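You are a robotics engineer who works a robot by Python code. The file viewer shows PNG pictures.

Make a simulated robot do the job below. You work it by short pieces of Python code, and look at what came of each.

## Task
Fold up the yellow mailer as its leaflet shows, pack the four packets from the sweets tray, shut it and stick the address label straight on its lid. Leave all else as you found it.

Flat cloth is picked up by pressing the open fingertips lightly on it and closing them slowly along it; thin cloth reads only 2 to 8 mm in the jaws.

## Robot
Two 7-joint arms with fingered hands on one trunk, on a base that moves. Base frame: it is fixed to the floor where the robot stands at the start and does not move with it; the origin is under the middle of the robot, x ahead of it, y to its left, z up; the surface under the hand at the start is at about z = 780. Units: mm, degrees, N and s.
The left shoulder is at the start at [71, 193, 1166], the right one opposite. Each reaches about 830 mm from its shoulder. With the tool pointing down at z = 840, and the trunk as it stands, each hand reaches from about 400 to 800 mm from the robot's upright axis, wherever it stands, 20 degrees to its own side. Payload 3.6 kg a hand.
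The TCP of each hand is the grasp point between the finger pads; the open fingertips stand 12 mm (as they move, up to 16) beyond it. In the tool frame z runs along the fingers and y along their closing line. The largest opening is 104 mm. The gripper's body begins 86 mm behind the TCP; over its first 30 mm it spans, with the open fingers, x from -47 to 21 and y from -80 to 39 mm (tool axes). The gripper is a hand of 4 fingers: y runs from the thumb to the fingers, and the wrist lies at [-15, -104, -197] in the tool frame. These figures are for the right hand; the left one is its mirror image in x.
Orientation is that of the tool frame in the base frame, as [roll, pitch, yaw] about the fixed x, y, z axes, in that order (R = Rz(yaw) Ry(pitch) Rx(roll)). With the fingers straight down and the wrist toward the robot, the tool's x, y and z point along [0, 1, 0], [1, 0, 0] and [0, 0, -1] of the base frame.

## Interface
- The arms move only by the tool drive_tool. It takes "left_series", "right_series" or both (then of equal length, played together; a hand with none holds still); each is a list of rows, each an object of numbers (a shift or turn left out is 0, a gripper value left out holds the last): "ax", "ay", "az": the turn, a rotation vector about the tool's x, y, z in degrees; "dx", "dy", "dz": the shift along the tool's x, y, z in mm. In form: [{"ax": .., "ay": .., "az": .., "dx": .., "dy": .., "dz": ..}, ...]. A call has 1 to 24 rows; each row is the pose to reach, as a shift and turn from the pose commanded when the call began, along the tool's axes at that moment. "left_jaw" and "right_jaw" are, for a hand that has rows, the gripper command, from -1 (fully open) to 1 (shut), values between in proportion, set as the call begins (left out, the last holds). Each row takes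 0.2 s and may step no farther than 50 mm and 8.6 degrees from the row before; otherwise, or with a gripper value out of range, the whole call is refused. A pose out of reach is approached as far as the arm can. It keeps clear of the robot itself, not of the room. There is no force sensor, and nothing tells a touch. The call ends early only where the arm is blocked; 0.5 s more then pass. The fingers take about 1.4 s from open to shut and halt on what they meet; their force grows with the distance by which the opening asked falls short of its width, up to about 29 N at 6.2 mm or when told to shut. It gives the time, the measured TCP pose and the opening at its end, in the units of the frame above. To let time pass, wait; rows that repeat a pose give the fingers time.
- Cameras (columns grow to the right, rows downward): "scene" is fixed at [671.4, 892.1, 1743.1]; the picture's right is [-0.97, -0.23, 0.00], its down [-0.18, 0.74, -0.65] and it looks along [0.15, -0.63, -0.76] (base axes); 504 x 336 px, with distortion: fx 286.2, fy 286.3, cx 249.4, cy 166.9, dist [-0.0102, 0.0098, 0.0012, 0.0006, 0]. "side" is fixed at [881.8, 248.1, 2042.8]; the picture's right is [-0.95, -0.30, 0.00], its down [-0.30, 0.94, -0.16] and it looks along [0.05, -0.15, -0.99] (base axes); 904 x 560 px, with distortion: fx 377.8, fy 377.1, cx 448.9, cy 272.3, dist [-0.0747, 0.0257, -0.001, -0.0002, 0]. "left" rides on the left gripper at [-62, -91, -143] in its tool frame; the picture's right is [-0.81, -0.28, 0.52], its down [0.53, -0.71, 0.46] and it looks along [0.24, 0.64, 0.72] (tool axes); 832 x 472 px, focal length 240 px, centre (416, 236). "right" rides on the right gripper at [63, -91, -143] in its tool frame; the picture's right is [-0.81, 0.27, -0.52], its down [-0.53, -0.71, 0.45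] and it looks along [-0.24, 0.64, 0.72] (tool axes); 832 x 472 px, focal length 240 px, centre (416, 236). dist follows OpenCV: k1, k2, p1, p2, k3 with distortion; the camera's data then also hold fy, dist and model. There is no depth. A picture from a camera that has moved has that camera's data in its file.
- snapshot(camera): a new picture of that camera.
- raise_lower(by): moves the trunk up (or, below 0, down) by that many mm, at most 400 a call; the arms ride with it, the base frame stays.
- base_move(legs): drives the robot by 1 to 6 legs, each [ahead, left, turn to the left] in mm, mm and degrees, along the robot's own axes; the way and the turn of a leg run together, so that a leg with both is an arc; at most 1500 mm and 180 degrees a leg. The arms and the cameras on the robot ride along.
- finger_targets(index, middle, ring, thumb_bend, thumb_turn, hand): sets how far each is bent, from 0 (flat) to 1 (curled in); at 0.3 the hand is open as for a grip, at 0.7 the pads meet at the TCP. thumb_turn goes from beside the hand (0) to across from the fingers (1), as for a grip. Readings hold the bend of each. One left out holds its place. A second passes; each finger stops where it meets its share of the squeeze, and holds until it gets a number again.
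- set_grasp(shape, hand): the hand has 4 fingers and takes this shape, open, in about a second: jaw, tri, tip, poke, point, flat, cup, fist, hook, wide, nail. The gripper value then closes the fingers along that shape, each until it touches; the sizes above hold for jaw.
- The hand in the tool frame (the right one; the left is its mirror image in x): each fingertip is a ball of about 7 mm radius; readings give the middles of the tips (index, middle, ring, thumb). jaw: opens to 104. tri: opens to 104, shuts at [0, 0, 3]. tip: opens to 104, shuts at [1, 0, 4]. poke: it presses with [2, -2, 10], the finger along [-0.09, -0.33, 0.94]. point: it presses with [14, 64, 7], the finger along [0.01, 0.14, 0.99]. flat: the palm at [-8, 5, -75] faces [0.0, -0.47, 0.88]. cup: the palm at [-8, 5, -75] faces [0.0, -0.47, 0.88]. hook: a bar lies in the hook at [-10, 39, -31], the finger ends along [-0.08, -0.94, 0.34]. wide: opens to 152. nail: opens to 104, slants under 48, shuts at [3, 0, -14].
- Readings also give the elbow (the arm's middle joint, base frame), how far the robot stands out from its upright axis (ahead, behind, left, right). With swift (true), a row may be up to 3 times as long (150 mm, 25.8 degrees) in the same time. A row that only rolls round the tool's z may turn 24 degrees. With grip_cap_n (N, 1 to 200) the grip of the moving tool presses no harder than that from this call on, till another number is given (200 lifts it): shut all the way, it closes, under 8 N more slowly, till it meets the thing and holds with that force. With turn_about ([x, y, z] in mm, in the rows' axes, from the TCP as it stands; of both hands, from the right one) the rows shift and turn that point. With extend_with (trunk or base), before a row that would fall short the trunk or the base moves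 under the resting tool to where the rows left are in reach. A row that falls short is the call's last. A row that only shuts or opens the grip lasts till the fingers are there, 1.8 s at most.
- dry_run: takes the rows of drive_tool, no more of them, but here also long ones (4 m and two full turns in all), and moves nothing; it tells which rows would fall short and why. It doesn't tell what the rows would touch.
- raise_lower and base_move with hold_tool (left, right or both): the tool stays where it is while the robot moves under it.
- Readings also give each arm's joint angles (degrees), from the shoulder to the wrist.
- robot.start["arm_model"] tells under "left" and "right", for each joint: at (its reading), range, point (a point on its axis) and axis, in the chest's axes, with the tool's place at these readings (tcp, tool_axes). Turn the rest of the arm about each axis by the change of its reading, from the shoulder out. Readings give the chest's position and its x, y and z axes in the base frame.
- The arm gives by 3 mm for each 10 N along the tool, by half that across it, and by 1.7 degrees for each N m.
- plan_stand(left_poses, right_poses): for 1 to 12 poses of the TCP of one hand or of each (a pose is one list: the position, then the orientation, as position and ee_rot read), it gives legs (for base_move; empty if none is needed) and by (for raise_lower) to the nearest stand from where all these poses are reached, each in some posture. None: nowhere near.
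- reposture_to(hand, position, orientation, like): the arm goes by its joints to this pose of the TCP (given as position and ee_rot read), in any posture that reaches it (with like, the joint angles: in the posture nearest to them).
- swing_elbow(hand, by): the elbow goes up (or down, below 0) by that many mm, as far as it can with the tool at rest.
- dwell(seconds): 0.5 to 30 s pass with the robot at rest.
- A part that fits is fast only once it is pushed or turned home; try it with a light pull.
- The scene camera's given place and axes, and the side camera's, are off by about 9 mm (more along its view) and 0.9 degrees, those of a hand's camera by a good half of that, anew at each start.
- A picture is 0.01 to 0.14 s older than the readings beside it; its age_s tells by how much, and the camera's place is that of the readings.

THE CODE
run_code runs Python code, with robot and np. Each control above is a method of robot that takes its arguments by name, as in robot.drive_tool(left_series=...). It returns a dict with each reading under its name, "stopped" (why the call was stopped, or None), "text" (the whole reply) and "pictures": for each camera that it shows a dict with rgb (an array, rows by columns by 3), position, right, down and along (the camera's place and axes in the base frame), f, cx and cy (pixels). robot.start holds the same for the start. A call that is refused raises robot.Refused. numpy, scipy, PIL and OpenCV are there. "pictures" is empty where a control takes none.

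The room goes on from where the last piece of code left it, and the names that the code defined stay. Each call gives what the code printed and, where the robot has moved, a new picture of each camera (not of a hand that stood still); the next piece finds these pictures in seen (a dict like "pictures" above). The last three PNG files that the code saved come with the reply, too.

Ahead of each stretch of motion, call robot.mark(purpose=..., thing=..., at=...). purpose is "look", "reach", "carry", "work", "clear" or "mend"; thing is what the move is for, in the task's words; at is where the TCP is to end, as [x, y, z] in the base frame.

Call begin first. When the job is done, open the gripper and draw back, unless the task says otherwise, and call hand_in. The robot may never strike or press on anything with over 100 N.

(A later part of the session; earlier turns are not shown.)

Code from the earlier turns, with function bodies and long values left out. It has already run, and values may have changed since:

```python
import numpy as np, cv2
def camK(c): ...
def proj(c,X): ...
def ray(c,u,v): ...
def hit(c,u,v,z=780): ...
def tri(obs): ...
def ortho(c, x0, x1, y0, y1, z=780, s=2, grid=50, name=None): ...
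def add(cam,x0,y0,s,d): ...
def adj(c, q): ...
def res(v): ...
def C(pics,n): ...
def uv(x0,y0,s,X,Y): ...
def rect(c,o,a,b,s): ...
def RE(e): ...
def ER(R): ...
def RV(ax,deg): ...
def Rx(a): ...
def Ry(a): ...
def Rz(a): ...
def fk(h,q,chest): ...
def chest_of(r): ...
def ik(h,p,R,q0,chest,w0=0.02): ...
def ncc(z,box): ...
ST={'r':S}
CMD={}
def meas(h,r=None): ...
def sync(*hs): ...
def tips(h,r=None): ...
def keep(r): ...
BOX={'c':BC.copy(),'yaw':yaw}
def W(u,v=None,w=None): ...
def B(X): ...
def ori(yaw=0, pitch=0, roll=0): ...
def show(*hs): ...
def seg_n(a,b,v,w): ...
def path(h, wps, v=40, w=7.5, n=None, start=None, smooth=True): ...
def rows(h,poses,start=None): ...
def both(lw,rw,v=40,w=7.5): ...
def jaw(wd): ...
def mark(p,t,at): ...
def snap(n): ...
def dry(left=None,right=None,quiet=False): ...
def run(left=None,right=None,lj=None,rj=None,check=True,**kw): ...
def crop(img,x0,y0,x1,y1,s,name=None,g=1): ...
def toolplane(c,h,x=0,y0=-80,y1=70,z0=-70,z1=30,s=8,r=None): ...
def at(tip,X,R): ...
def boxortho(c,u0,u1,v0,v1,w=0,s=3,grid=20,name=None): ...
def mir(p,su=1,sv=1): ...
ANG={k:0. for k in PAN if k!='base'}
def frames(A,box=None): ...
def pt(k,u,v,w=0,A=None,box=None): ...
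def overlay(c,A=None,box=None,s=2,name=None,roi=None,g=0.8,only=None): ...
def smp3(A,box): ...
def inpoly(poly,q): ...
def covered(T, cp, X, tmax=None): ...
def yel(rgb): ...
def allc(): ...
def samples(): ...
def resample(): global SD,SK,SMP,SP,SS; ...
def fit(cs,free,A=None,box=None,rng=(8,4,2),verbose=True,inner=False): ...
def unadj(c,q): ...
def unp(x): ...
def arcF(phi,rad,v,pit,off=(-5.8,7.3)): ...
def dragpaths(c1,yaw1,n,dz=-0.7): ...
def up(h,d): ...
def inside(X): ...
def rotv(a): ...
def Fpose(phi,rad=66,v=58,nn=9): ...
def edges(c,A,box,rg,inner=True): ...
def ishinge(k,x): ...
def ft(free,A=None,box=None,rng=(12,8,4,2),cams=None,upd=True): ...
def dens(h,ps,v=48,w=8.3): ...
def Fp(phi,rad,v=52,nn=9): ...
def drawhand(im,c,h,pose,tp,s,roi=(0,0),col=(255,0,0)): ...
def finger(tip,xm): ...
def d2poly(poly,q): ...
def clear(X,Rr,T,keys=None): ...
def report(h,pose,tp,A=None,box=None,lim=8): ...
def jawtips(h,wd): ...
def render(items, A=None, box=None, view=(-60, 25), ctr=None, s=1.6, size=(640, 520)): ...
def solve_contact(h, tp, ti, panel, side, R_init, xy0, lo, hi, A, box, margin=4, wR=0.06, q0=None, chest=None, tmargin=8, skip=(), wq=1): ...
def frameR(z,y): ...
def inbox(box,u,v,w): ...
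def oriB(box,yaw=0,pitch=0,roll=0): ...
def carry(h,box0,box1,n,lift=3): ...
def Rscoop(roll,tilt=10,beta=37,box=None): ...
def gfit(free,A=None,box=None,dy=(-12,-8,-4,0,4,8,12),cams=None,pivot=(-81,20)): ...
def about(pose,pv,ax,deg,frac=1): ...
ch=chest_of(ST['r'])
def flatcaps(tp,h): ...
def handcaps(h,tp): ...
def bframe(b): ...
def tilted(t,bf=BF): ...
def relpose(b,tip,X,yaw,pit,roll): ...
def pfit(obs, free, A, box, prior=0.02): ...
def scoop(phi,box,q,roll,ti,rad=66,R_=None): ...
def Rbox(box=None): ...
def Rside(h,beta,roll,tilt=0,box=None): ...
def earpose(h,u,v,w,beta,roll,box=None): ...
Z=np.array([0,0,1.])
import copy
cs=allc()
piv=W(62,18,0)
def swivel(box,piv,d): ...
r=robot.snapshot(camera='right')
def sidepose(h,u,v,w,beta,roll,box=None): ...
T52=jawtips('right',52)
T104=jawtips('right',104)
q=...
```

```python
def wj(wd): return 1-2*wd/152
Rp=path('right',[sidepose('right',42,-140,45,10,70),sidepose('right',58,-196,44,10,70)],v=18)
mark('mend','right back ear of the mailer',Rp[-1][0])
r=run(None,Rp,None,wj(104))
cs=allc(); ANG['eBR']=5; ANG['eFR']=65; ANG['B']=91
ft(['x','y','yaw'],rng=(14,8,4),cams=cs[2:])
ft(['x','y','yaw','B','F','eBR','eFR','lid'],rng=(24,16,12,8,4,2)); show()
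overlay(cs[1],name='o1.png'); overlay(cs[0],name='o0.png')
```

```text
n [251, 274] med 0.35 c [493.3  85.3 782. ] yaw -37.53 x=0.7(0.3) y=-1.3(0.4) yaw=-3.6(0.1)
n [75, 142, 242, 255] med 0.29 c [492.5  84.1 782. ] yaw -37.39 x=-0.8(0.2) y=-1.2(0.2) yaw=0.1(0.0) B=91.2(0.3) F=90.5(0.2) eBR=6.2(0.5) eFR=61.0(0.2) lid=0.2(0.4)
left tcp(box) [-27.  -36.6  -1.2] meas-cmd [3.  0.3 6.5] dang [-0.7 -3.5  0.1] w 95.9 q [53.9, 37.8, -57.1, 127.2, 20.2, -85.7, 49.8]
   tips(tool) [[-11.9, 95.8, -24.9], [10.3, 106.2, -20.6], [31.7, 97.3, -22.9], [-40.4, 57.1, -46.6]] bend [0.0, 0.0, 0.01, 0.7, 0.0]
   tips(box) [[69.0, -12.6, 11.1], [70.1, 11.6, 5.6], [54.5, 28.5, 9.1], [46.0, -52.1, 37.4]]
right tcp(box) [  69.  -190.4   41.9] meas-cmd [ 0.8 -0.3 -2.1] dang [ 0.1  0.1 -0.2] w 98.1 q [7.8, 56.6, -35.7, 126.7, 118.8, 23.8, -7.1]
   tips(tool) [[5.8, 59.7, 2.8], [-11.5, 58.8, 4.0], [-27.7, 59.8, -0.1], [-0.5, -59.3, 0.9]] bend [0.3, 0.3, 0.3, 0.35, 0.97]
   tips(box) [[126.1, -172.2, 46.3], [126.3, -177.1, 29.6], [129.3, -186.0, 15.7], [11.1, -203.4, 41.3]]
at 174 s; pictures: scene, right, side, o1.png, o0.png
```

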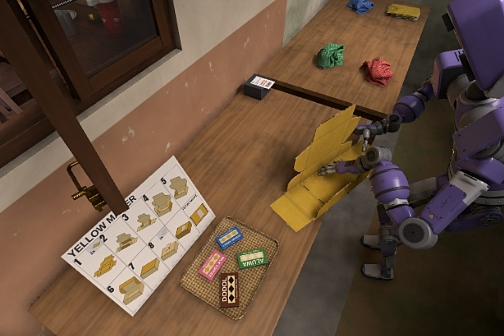

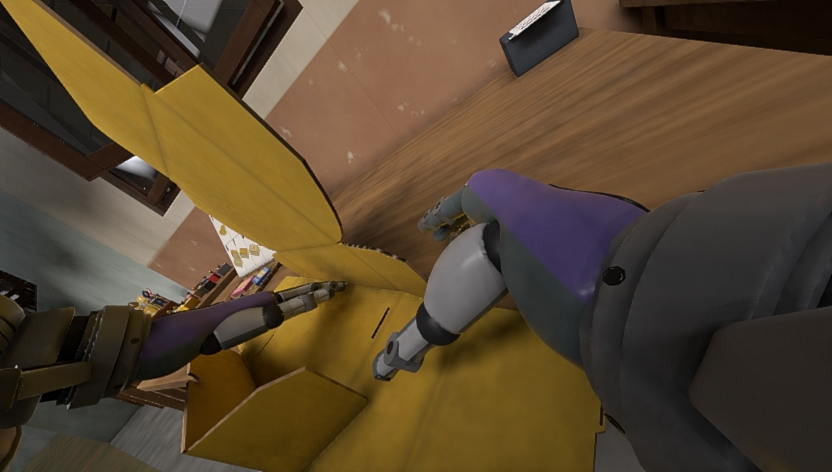

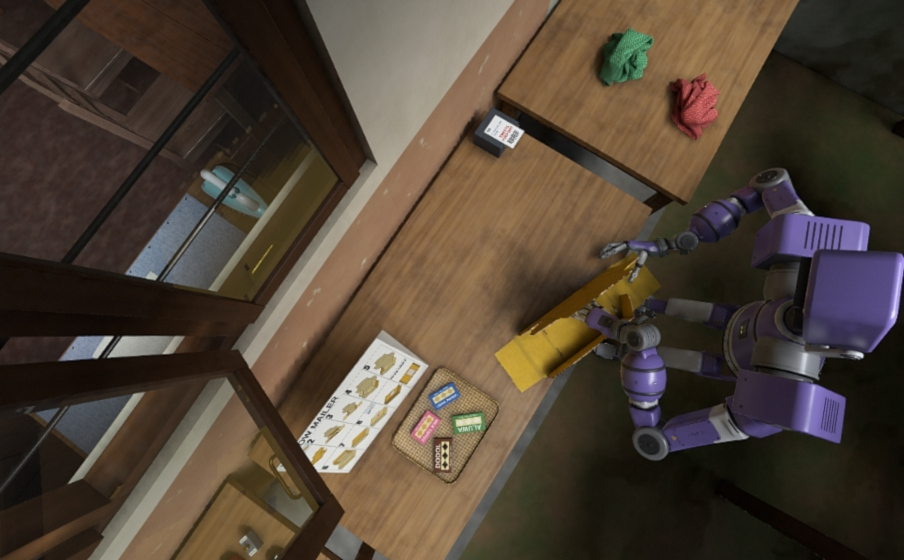

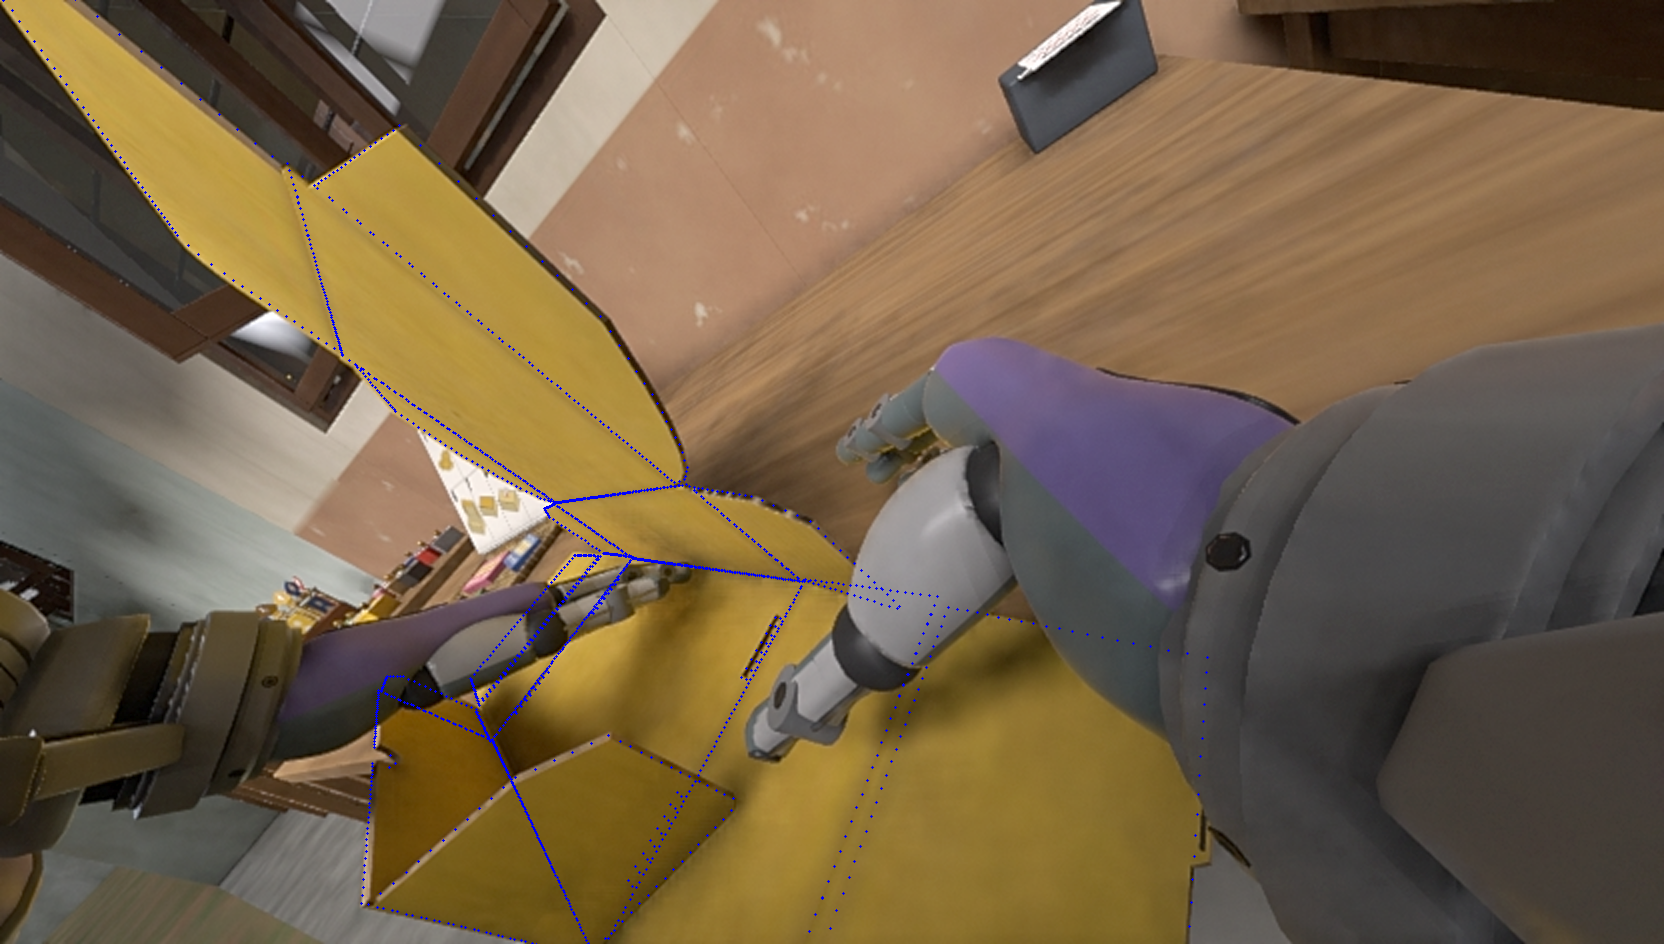

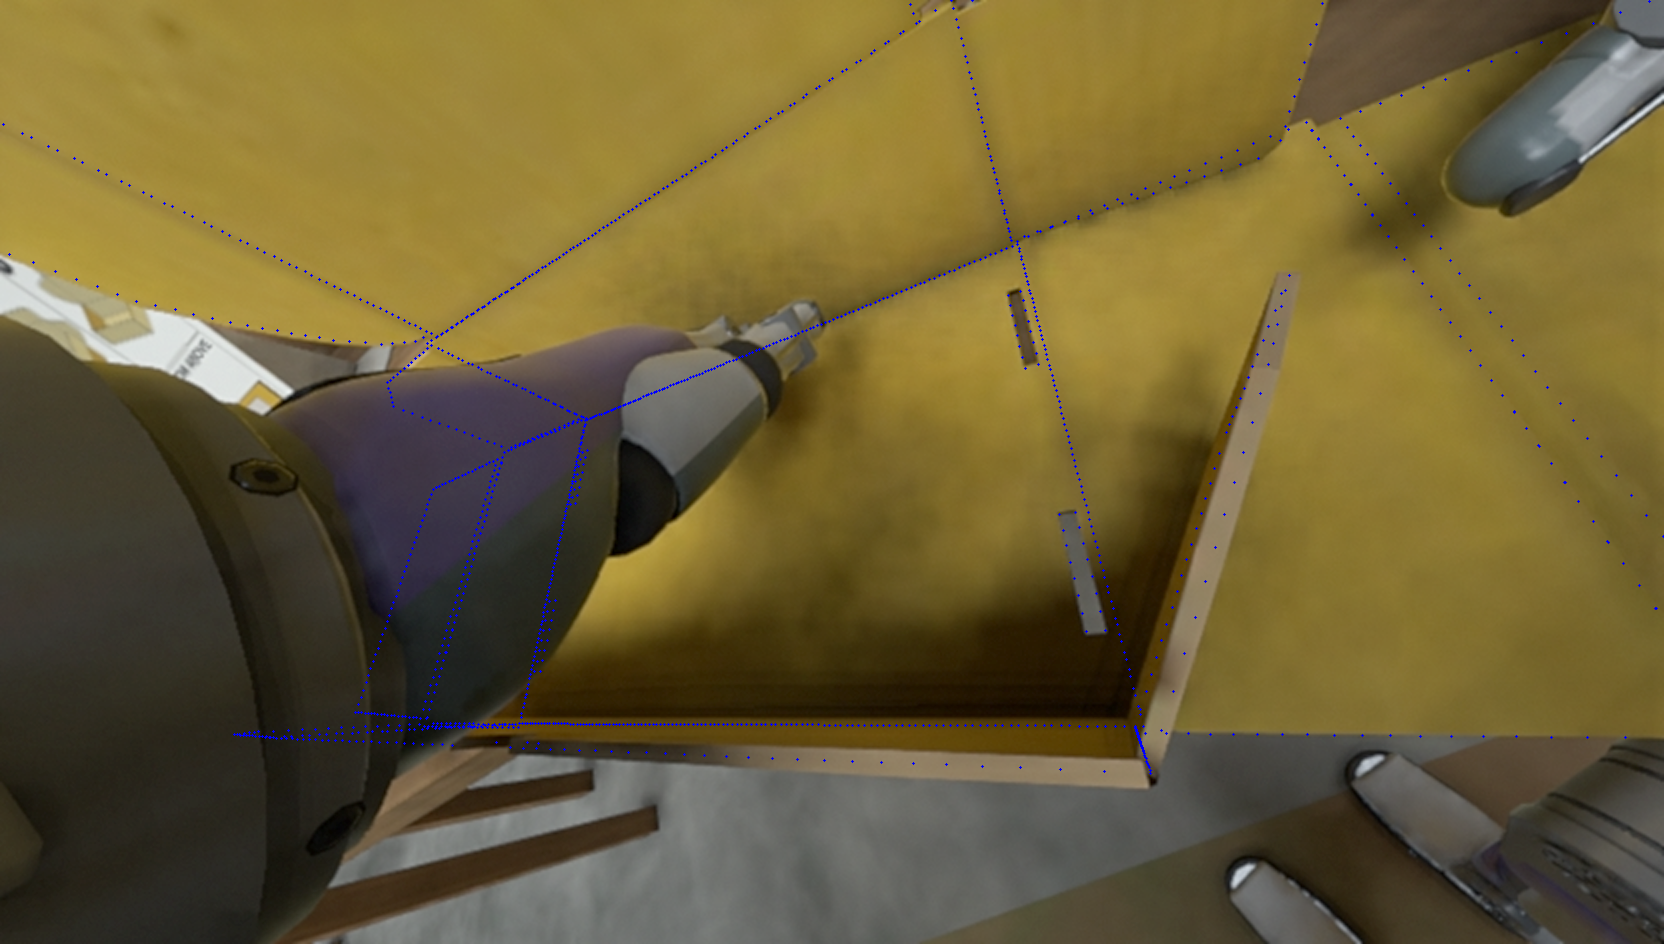

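```python
FL=np.array([[-11,94,-21],[10,107,-21],[31,98,-24],[-40,57,-47.]])
def holdL(X,yaw,pitch,pen):
    R_=ori(yaw,pitch,0); X=np.array([X[0],X[1],782+8.3-pen])
    return (X-R_@FL[1],R_)
pivw=W(40,16,0)
BOXN=swivel(BOX,pivw,24.0); print(BOXN,inside(BOXN['c']),inside(BOX['c']))
q=np.array(ST['r']['left_joint angles'])
for pitch in (-16,-22,-28):
    ps=holdL(pivw,-15,pitch,0)
    A=dict(ANG);A['eBR']=132;A['eFR']=132
    q2,e1,e2=ik('left',ps[0],ps[1],q,ch)
    print(pitch,np.round(q2),round(e1,1),'|',report('left',ps,FL,ANG,BOX,lim=22),'|',report('left',ps,FL,A,BOXN,lim=22))
# right thumb path
def thumbpose(box,u,v,w,beta,roll=70,T=T104):
    R_=Rside('right',beta,roll,0,box); return (inbox(box,u,v,w)-R_@T[3],R_)
q=np.array(ST['r']['right_joint angles'])
for d_,be in [(0,8),(13,5),(26.5,5)]:
    bx=swivel(BOX,pivw,d_); ps=thumbpose(bx,64,-182,44,be)
    q,e1,e2=ik('right',ps[0],ps[1],q,ch)
    print(d_,np.round(ps[0]),np.round(q),round(e1,1),report('right',ps,T104,ANG,bx,lim=14))
```

```text
{'c': array([491.38777306,  66.22508401, 782.        ]), 'yaw': np.float64(-13.39206522338835)} 30.198677257836554 26.57285364598605
-16 [ 61.  51. -51. 120.  56. -76.   3.] 0.0 | f0-base:3 f1-base:-0 f2-base:5 th-F:9 f0-table:6 f1-table:2 f2-table:8 | f0-base:3 f1-base:-0 f2-base:5 th-F:17 f0-table:6 f1-table:2 f2-table:8
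-22 [ 65.  47. -51. 119.  57. -86.   4.] 0.0 | f0-base:5 f1-base:-0 f2-base:6 th-F:21 f0-table:7 f1-table:2 f2-table:9 | f0-base:5 f1-base:-0 f2-base:6 f0-table:7 f1-table:2 f2-table:9
-28 [ 68.  42. -52. 116.  57. -95.   5.] 0.0 | f0-base:6 f1-base:-0 f2-base:7 f0-table:9 f1-table:2 f2-table:9 | f0-base:6 f1-base:-0 f2-base:7 f0-table:9 f1-table:2 f2-table:9
0 [ 483. -131.  827.] [ 16.  56. -37. 123. 129.  27. -11.] 0.0 th-eBR:-7 f2-table:13
13 [ 529. -140.  827.] [ 28.  57. -38. 112. 132.   8.  -8.] 0.0 th-eBR:-6 f2-table:13
26.5 [ 579. -135.  827.] [ 43.  51. -41.  94. 132. -16.  -9.] 0.0 th-eBR:-6 f2-table:13
at 174 s; pictures: none, as the robot has not moved
```

```python
pl,Rl=CMD['left']
h0=holdL(pivw,-15,-18,-8); h1=holdL(pivw,-15,-18,3.5)
Lp=path('left',[(pl+13*Z,Rl),(pl+22*Z+0.25*(h0[0]-pl)*np.array([1,1,0]),Rl)],n=2)
Lp+=path('left',[h0],n=2,start=Lp[-1]); Lp+=path('left',[h1],n=2,start=Lp[-1])
t0=thumbpose(BOX,52,-184,44,8)
Rp=path('right',[t0],n=6)
arc=[thumbpose(swivel(BOX,pivw,d_),64,-182,44,be) for d_,be in [(0,7),(8,6),(16,5),(24.5,5)]]
Rp+=path('right',arc,n=8,start=t0)
Lp+=[Lp[-1]]*(len(Rp)-len(Lp))
mark('mend','mailer, to turn it back square',Rp[-1][0])
r=run(Lp,Rp)
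cs=allc(); BOX.update(BOXN)
ft(['x','y','yaw'],rng=(20,14,8,4),cams=cs[2:])
ft(['x','y','yaw','B','F','eBR','eFR','lid'],rng=(16,12,8,4,2)); show(); print(inside(BOX['c']))
overlay(cs[1],name='o1.png')
```

```text
Traceback (most recent call last):
  File "code84", line 11, in <module>
    r=run(Lp,Rp)
  File "code9", line 29, in run
    r=keep(robot.drive_tool(**a))
           ~~~~~~~~~~~~~~~~^^^^^
Refused: row 3 steps farther than a row can; nothing moved
at 174 s; pictures: scene, side
```

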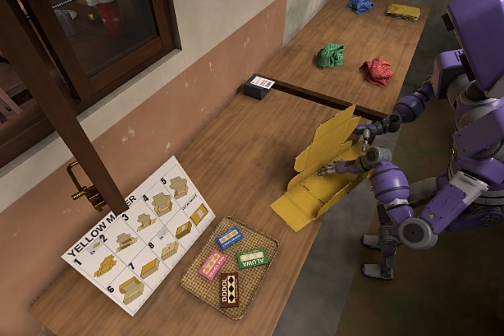

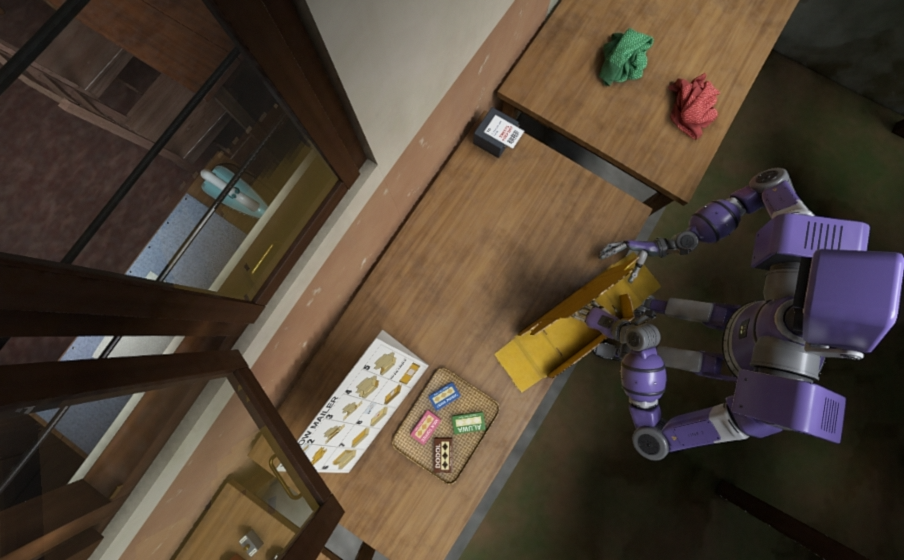

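```python
print(np.round(ori(0,0,0),2)); print(np.round(CMD['left'][1],2))
def holdL(X,box,yaw,pitch,pen):
    R_=oriB(box,yaw,pitch,0); X=np.array([X[0],X[1],782+8.3-pen])
    return (X-R_@FL[1],R_)
q=np.array(ST['r']['left_joint angles'])
for pitch in (-14,-18,-22):
    ps=holdL(pivw,BOXN,-4,pitch,0)
    A=dict(ANG);A['eBR']=132;A['eFR']=132
    q2,e1,e2=ik('left',ps[0],ps[1],q,ch)
    print(pitch,np.round(q2),round(e1,1),'|',report('left',ps,FL,ANG,BOX,lim=22),'|',report('left',ps,FL,A,BOXN,lim=22))
print(np.round(ps[1],2))
```

```text
[[ 0.61  0.79  0.  ]
 [ 0.79 -0.61  0.  ]
 [ 0.    0.   -1.  ]]
[[ 0.28  0.94 -0.18]
 [ 0.96 -0.28  0.05]
 [-0.   -0.19 -0.98]]
-14 [ 55.  41. -54. 131.  30. -91.  48.] 0.0 | f0-base:3 f1-base:-0 f2-base:5 th-F:16 f0-table:6 f1-table:2 f2-table:8 | f0-base:3 f1-base:-0 f2-base:5 palm-F:21 th-F:7 f0-table:6 f1-table:2 f2-table:8
-18 [ 58.  39. -53. 129.  35. -95.  47.] 0.0 | f0-base:4 f1-base:-0 f2-base:5 f0-table:7 f1-table:2 f2-table:8 | f0-base:4 f1-base:-0 f2-base:5 th-F:16 f0-table:7 f1-table:2 f2-table:8
-22 [ 60.  37. -52. 126.  40. -99.  47.] 0.0 | f0-base:5 f1-base:-0 f2-base:6 f0-table:7 f1-table:2 f2-table:9 | f0-base:5 f1-base:-0 f2-base:6 f0-table:7 f1-table:2 f2-table:9
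[[ 0.3   0.88 -0.36]
 [ 0.95 -0.28  0.11]
 [ 0.   -0.37 -0.93]]
at 174 s; pictures: none, as the robot has not moved
```

```python
pl,Rl=CMD['left']
h0=holdL(pivw,BOXN,-4,-18,-8); h1=holdL(pivw,BOXN,-4,-18,3.5)
Lp=path('left',[(pl+13*Z,Rl),(pl+22*Z+0.25*(h0[0]-pl)*np.array([1,1,0]),Rl)],n=2)
Lp+=path('left',[h0],n=2,start=Lp[-1]); Lp+=path('left',[h1],n=2,start=Lp[-1])
print([np.round(B(x[0]+x[1]@FL[1])).tolist() for x in Lp])
t0=thumbpose(BOX,52,-184,44,8)
Rp=path('right',[t0],n=6)
arc=[thumbpose(swivel(BOX,pivw,d_),64,-182,44,be) for d_,be in [(0,7),(8,6),(16,5),(24.5,5)]]
Rp+=path('right',arc,n=8,start=t0)
Lp+=[Lp[-1]]*(len(Rp)-len(Lp))
mark('mend','mailer, to turn it back square',Rp[-1][0])
r=run(Lp,Rp)
cs=allc(); BOX.update(BOXN)
ft(['x','y','yaw'],rng=(20,14,8,4),cams=cs[2:])
ft(['x','y','yaw','B','F','eBR','eFR','lid'],rng=(16,12,8,4,2)); show(); print(inside(BOX['c']))
overlay(cs[1],name='o1.png')
```

```text
[[68.0, 11.0, 5.0], [61.0, 13.0, 14.0], [51.0, 14.0, 15.0], [40.0, 16.0, 16.0], [40.0, 16.0, 11.0], [40.0, 16.0, 5.0]]
n [92, 162] med 0.6 c [517.6  68.  782. ] yaw -20.02 x=26.2(0.5) y=1.8(0.7) yaw=-6.6(0.2)
n [141, 73, 125, 153] med 0.49 c [527.1  62.8 782. ] yaw -23.91 x=9.4(0.2) y=-5.3(0.4) yaw=-3.9(0.0) B=97.3(0.2) F=69.8(0.2) eBR=-10.4(0.6) eFR=63.5(0.9) lid=-20.2(0.3)
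left tcp(box) [-104.5  -12.6   18.5] meas-cmd [-0.5 -2.1  0.6] dang [-0.2 -1.1 -0.1] w 95.9 q [56.6, 39.5, -53.4, 129.1, 33.2, -94.1, 47.2]
   tips(tool) [[-11.9, 95.8, -24.9], [11.7, 105.9, -19.9], [31.7, 97.3, -22.9], [-40.4, 57.1, -46.6]] bend [0.0, 0.0, 0.01, 0.7, 0.0]
   tips(box) [[-4.9, -13.4, 14.5], [0.6, 11.0, 6.8], [-8.9, 30.0, 12.2], [-32.3, -45.2, 46.4]]
right tcp(box) [ 121.5 -164.1   43.9] meas-cmd [ 0.2  0.3 -1.1] dang [ 0.2 -0.1  0.2] w 94.6 q [39.9, 51.3, -38.0, 96.3, 129.6, -14.5, -7.1]
   tips(tool) [[5.8, 59.7, 2.8], [-11.5, 58.8, 4.0], [-27.7, 59.8, -0.1], [1.2, -56.2, 1.6]] bend [0.3, 0.3, 0.3, 0.38, 0.97]
   tips(box) [[177.5, -143.0, 48.5], [178.0, -147.8, 31.8], [181.6, -156.5, 17.9], [67.0, -178.0, 44.4]]
65.5206349244463
at 179 s; pictures: scene, right, left, side, o1.png
```

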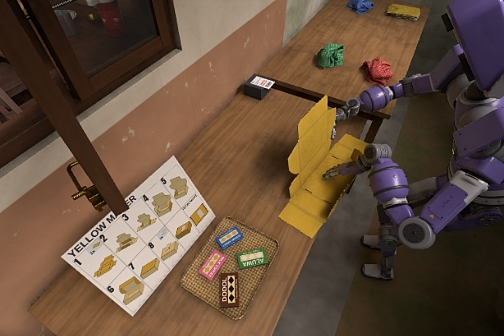

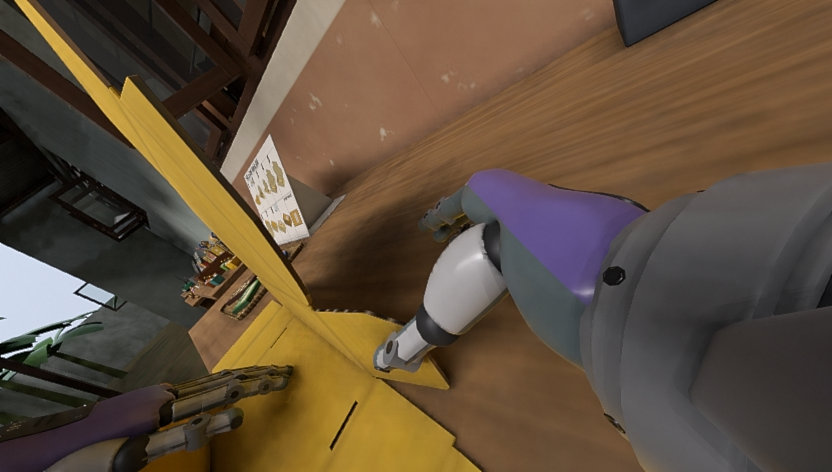

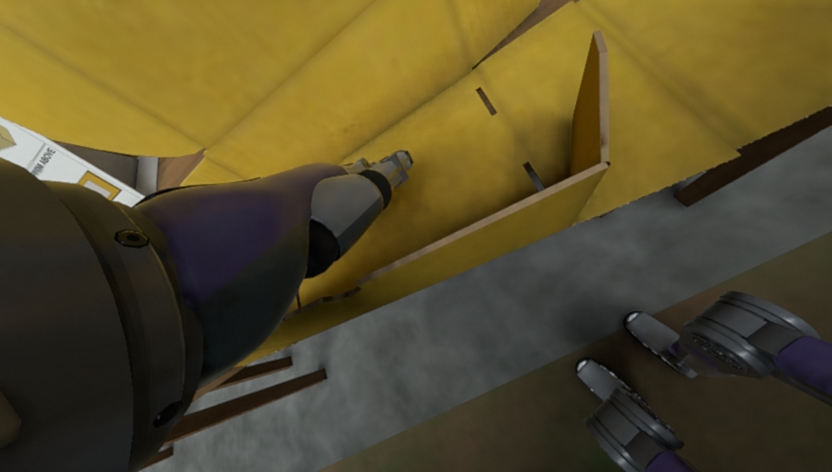

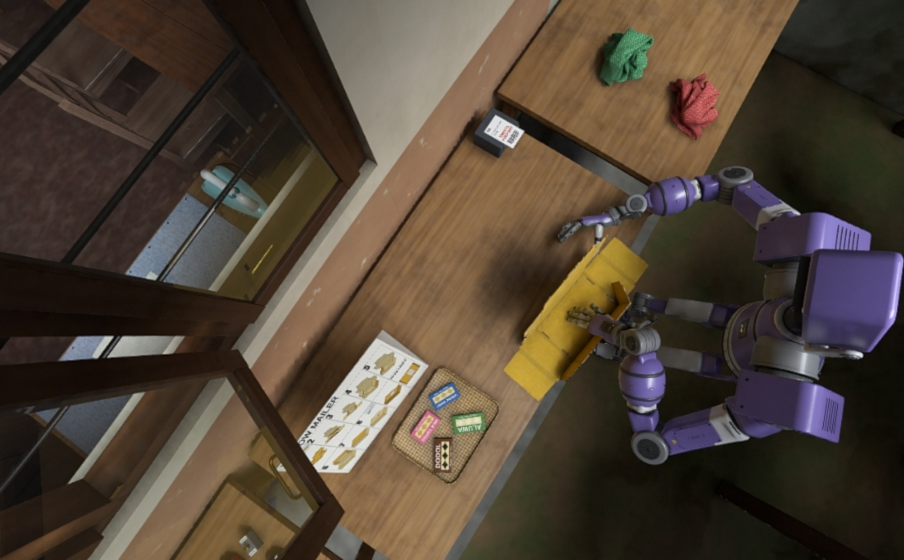

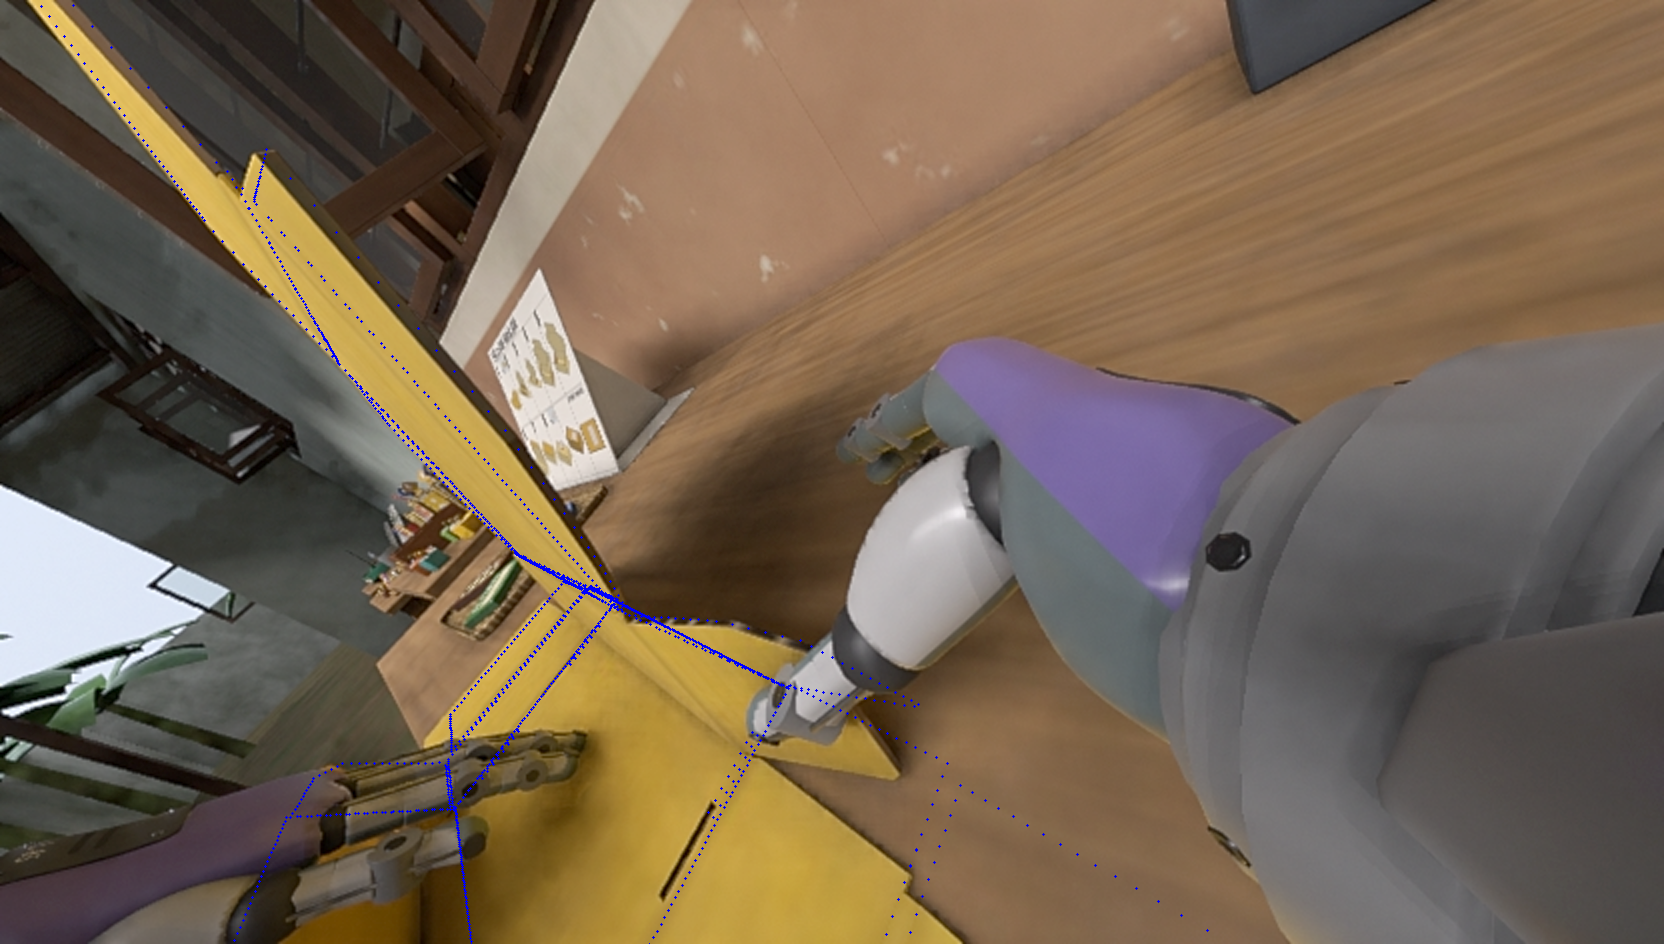

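```python
BOX2={'c':np.array([492.5,84.1,782.]),'yaw':-37.39}
ANG.update(F=90.5,B=83,lid=0.2,eBR=-25,eFR=61)
BOX.update(swivel(BOX2,pivw,12))
ft(['x','y','yaw'],rng=(14,8,4),cams=cs[2:])
ft(['x','y','yaw','B','F','eBR','eFR'],rng=(16,12,8,4,2)); show(); print(inside(BOX['c']))
overlay(cs[1],name='o1.png');overlay(cs[2],s=5,roi=(480,200,700,420),name='o2.png')
```

```text
n [163, 127] med 0.32 c [501.5  75.  782. ] yaw -24.34 x=10.5(0.4) y=-0.2(0.4) yaw=1.1(0.1)
n [193, 84, 167, 184] med 0.43 c [501.2  75.4 782. ] yaw -24.28 x=-0.3(0.2) y=0.4(0.2) yaw=0.1(0.0) B=76.9(0.1) F=89.3(0.1) eBR=-16.6(0.3) eFR=60.8(0.3)
left tcp(box) [-75.6 -14.2  18.5] meas-cmd [-0.5 -2.1  0.6] dang [-0.2 -1.1 -0.1] w 95.9 q [56.6, 39.5, -53.4, 129.1, 33.2, -94.1, 47.2]
   tips(tool) [[-11.9, 95.8, -24.9], [11.7, 105.9, -19.9], [31.7, 97.3, -22.9], [-40.4, 57.1, -46.6]] bend [0.0, 0.0, 0.01, 0.7, 0.0]
   tips(box) [[24.0, -14.3, 14.5], [29.3, 10.1, 6.8], [19.7, 29.1, 12.2], [-3.2, -46.3, 46.4]]
right tcp(box) [ 151.3 -164.3   43.9] meas-cmd [ 0.2  0.3 -1.1] dang [ 0.2 -0.1  0.2] w 94.6 q [39.9, 51.3, -38.0, 96.3, 129.6, -14.5, -7.1]
   tips(tool) [[5.8, 59.7, 2.8], [-11.5, 58.8, 4.0], [-27.7, 59.8, -0.1], [1.2, -56.2, 1.6]] bend [0.3, 0.3, 0.3, 0.38, 0.97]
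   tips(box) [[207.2, -142.8, 48.5], [207.7, -147.6, 31.8], [211.4, -156.3, 17.9], [96.9, -178.5, 44.4]]
37.23127849050434
at 179 s; pictures: o1.png, o2.png
```

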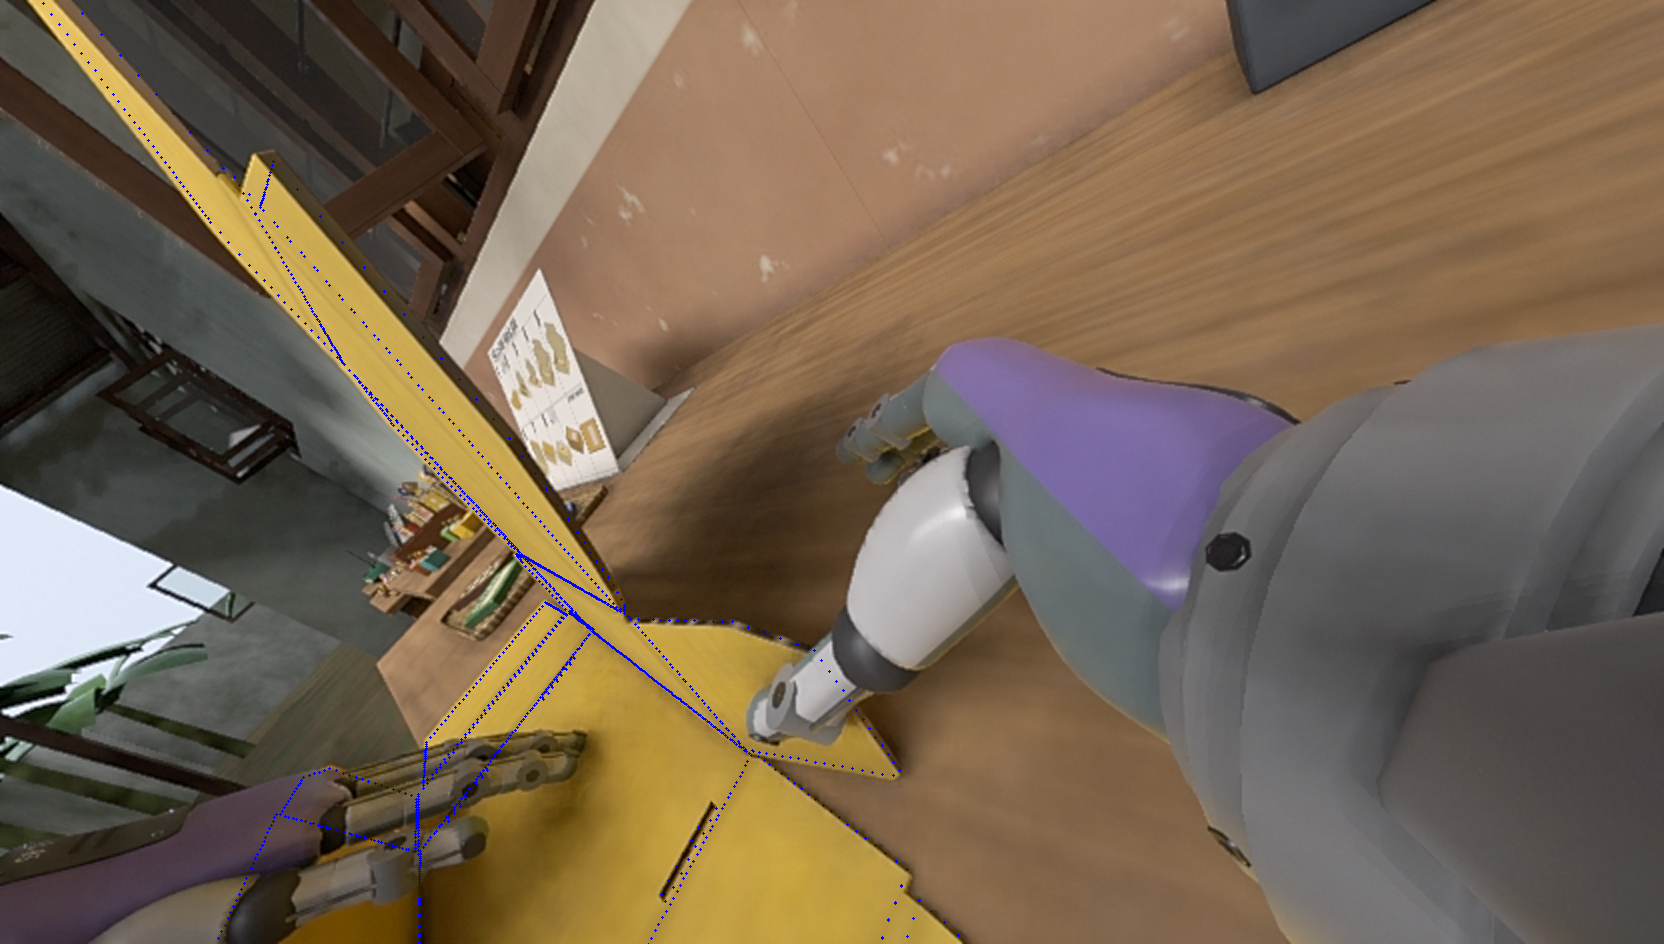

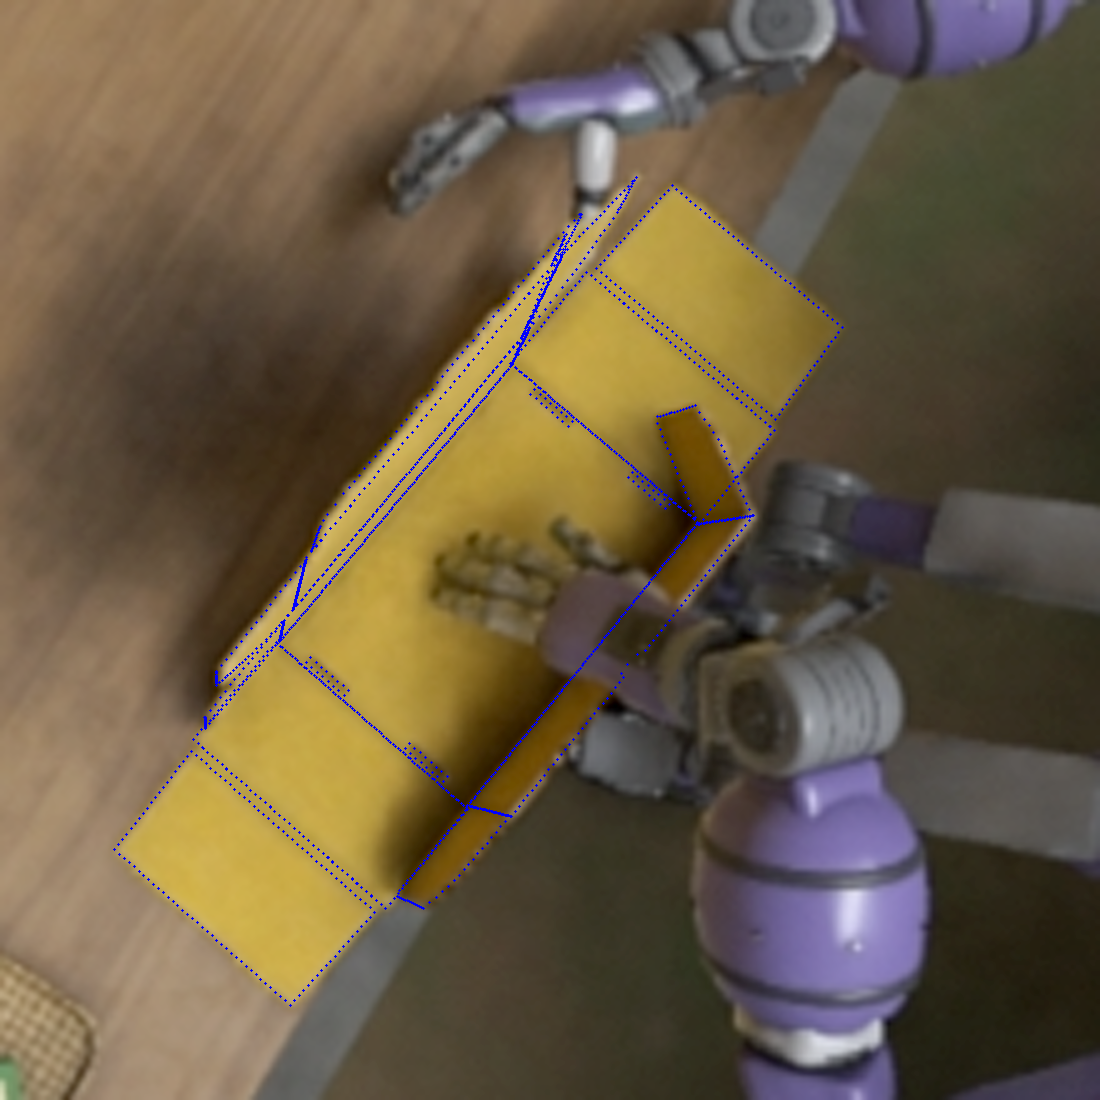

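```python
pl,Rl=CMD['left']
Lp=path('left',[(pl-11.5*Z,Rl)],n=3)
s0=sidepose('right',104,-186,42,-2,66)
Rp=path('right',[s0],n=3)
s1=sidepose('right',64,-196,38,8,60)
mark('reach','right back ear of the mailer',s1[0])
r=run(Lp,Rp)
Rp=path('right',[s1],n=5)
r=run(None,Rp,None,wj(52))
cs=allc(); ANG.update(B=90,eBR=3)
ft(['x','y','yaw','B','F','eBR','eFR'],rng=(16,12,8,4,2)); show(); print(inside(BOX['c']))
overlay(cs[1],name='o1.png')
```

```text
Traceback (most recent call last):
  File "code88", line 7, in <module>
    r=run(Lp,Rp)
  File "code9", line 29, in run
    r=keep(robot.drive_tool(**a))
           ~~~~~~~~~~~~~~~~^^^^^
Refused: row 2 steps farther than a row can; nothing moved
at 179 s; pictures: scene, side
```

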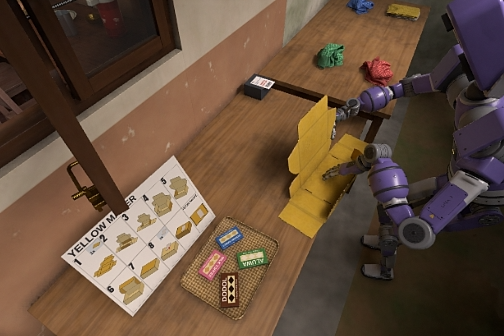

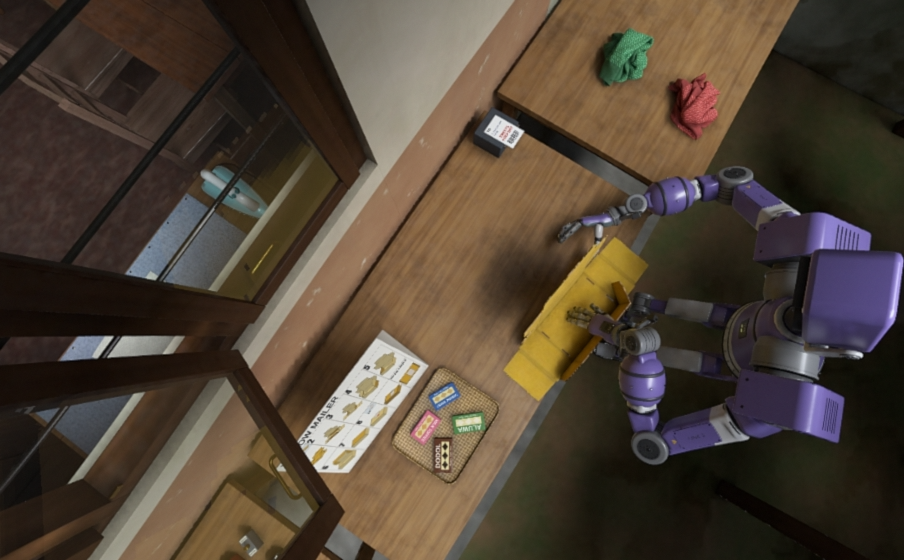

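```python
s0=sidepose('right',104,-186,42,12,66)
Rp=path('right',[s0],n=3)
mark('reach','right back ear of the mailer',s1[0])
r=run(Lp,Rp)
Rp=path('right',[s1],n=5)
r=run(None,Rp,None,wj(52))
cs=allc(); ANG.update(B=90,eBR=3)
ft(['x','y','yaw','B','F','eBR','eFR'],rng=(16,12,8,4,2)); show(); print(inside(BOX['c']))
overlay(cs[1],name='o1.png')
```

```text
n [150, 100, 358, 163] med 0.39 c [500.2  76.2 782. ] yaw -24.27 x=-1.0(0.1) y=0.8(0.2) yaw=0.0(0.1) B=80.2(0.1) F=88.6(0.1) eBR=-1.6(0.5) eFR=60.7(0.3)
left tcp(box) [-72.3 -13.3  13.5] meas-cmd [ 1.6 -1.   7.1] dang [-0.8 -3.4  0.3] w 95.9 q [55.1, 40.0, -54.0, 129.5, 29.8, -91.7, 47.7]
   tips(tool) [[-11.9, 95.8, -24.9], [11.7, 105.9, -19.9], [31.7, 97.3, -22.9], [-40.4, 57.1, -46.6]] bend [0.0, 0.0, 0.01, 0.7, 0.0]
   tips(box) [[27.4, -12.7, 13.6], [32.9, 11.8, 6.3], [22.9, 30.6, 11.5], [-0.8, -45.2, 44.1]]
right tcp(box) [  66.  -195.8   36.8] meas-cmd [ 0.8  0.5 -1.2] dang [ 0.1 -0.  -0.1] w 52.6 q [39.6, 68.4, -59.4, 122.3, 140.6, 21.4, -17.0]
   tips(tool) [[6.1, 31.6, 4.9], [-10.9, 33.1, 3.7], [-28.4, 34.4, 1.3], [0.6, -35.1, 3.2]] bend [0.5, 0.5, 0.49, 0.49, 1.0]
   tips(box) [[96.3, -184.2, 39.6], [99.1, -193.4, 25.5], [101.9, -204.0, 11.5], [30.8, -197.5, 35.7]]
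36.04426966385957
at 181 s; pictures: scene, right, left, side, o1.png
```

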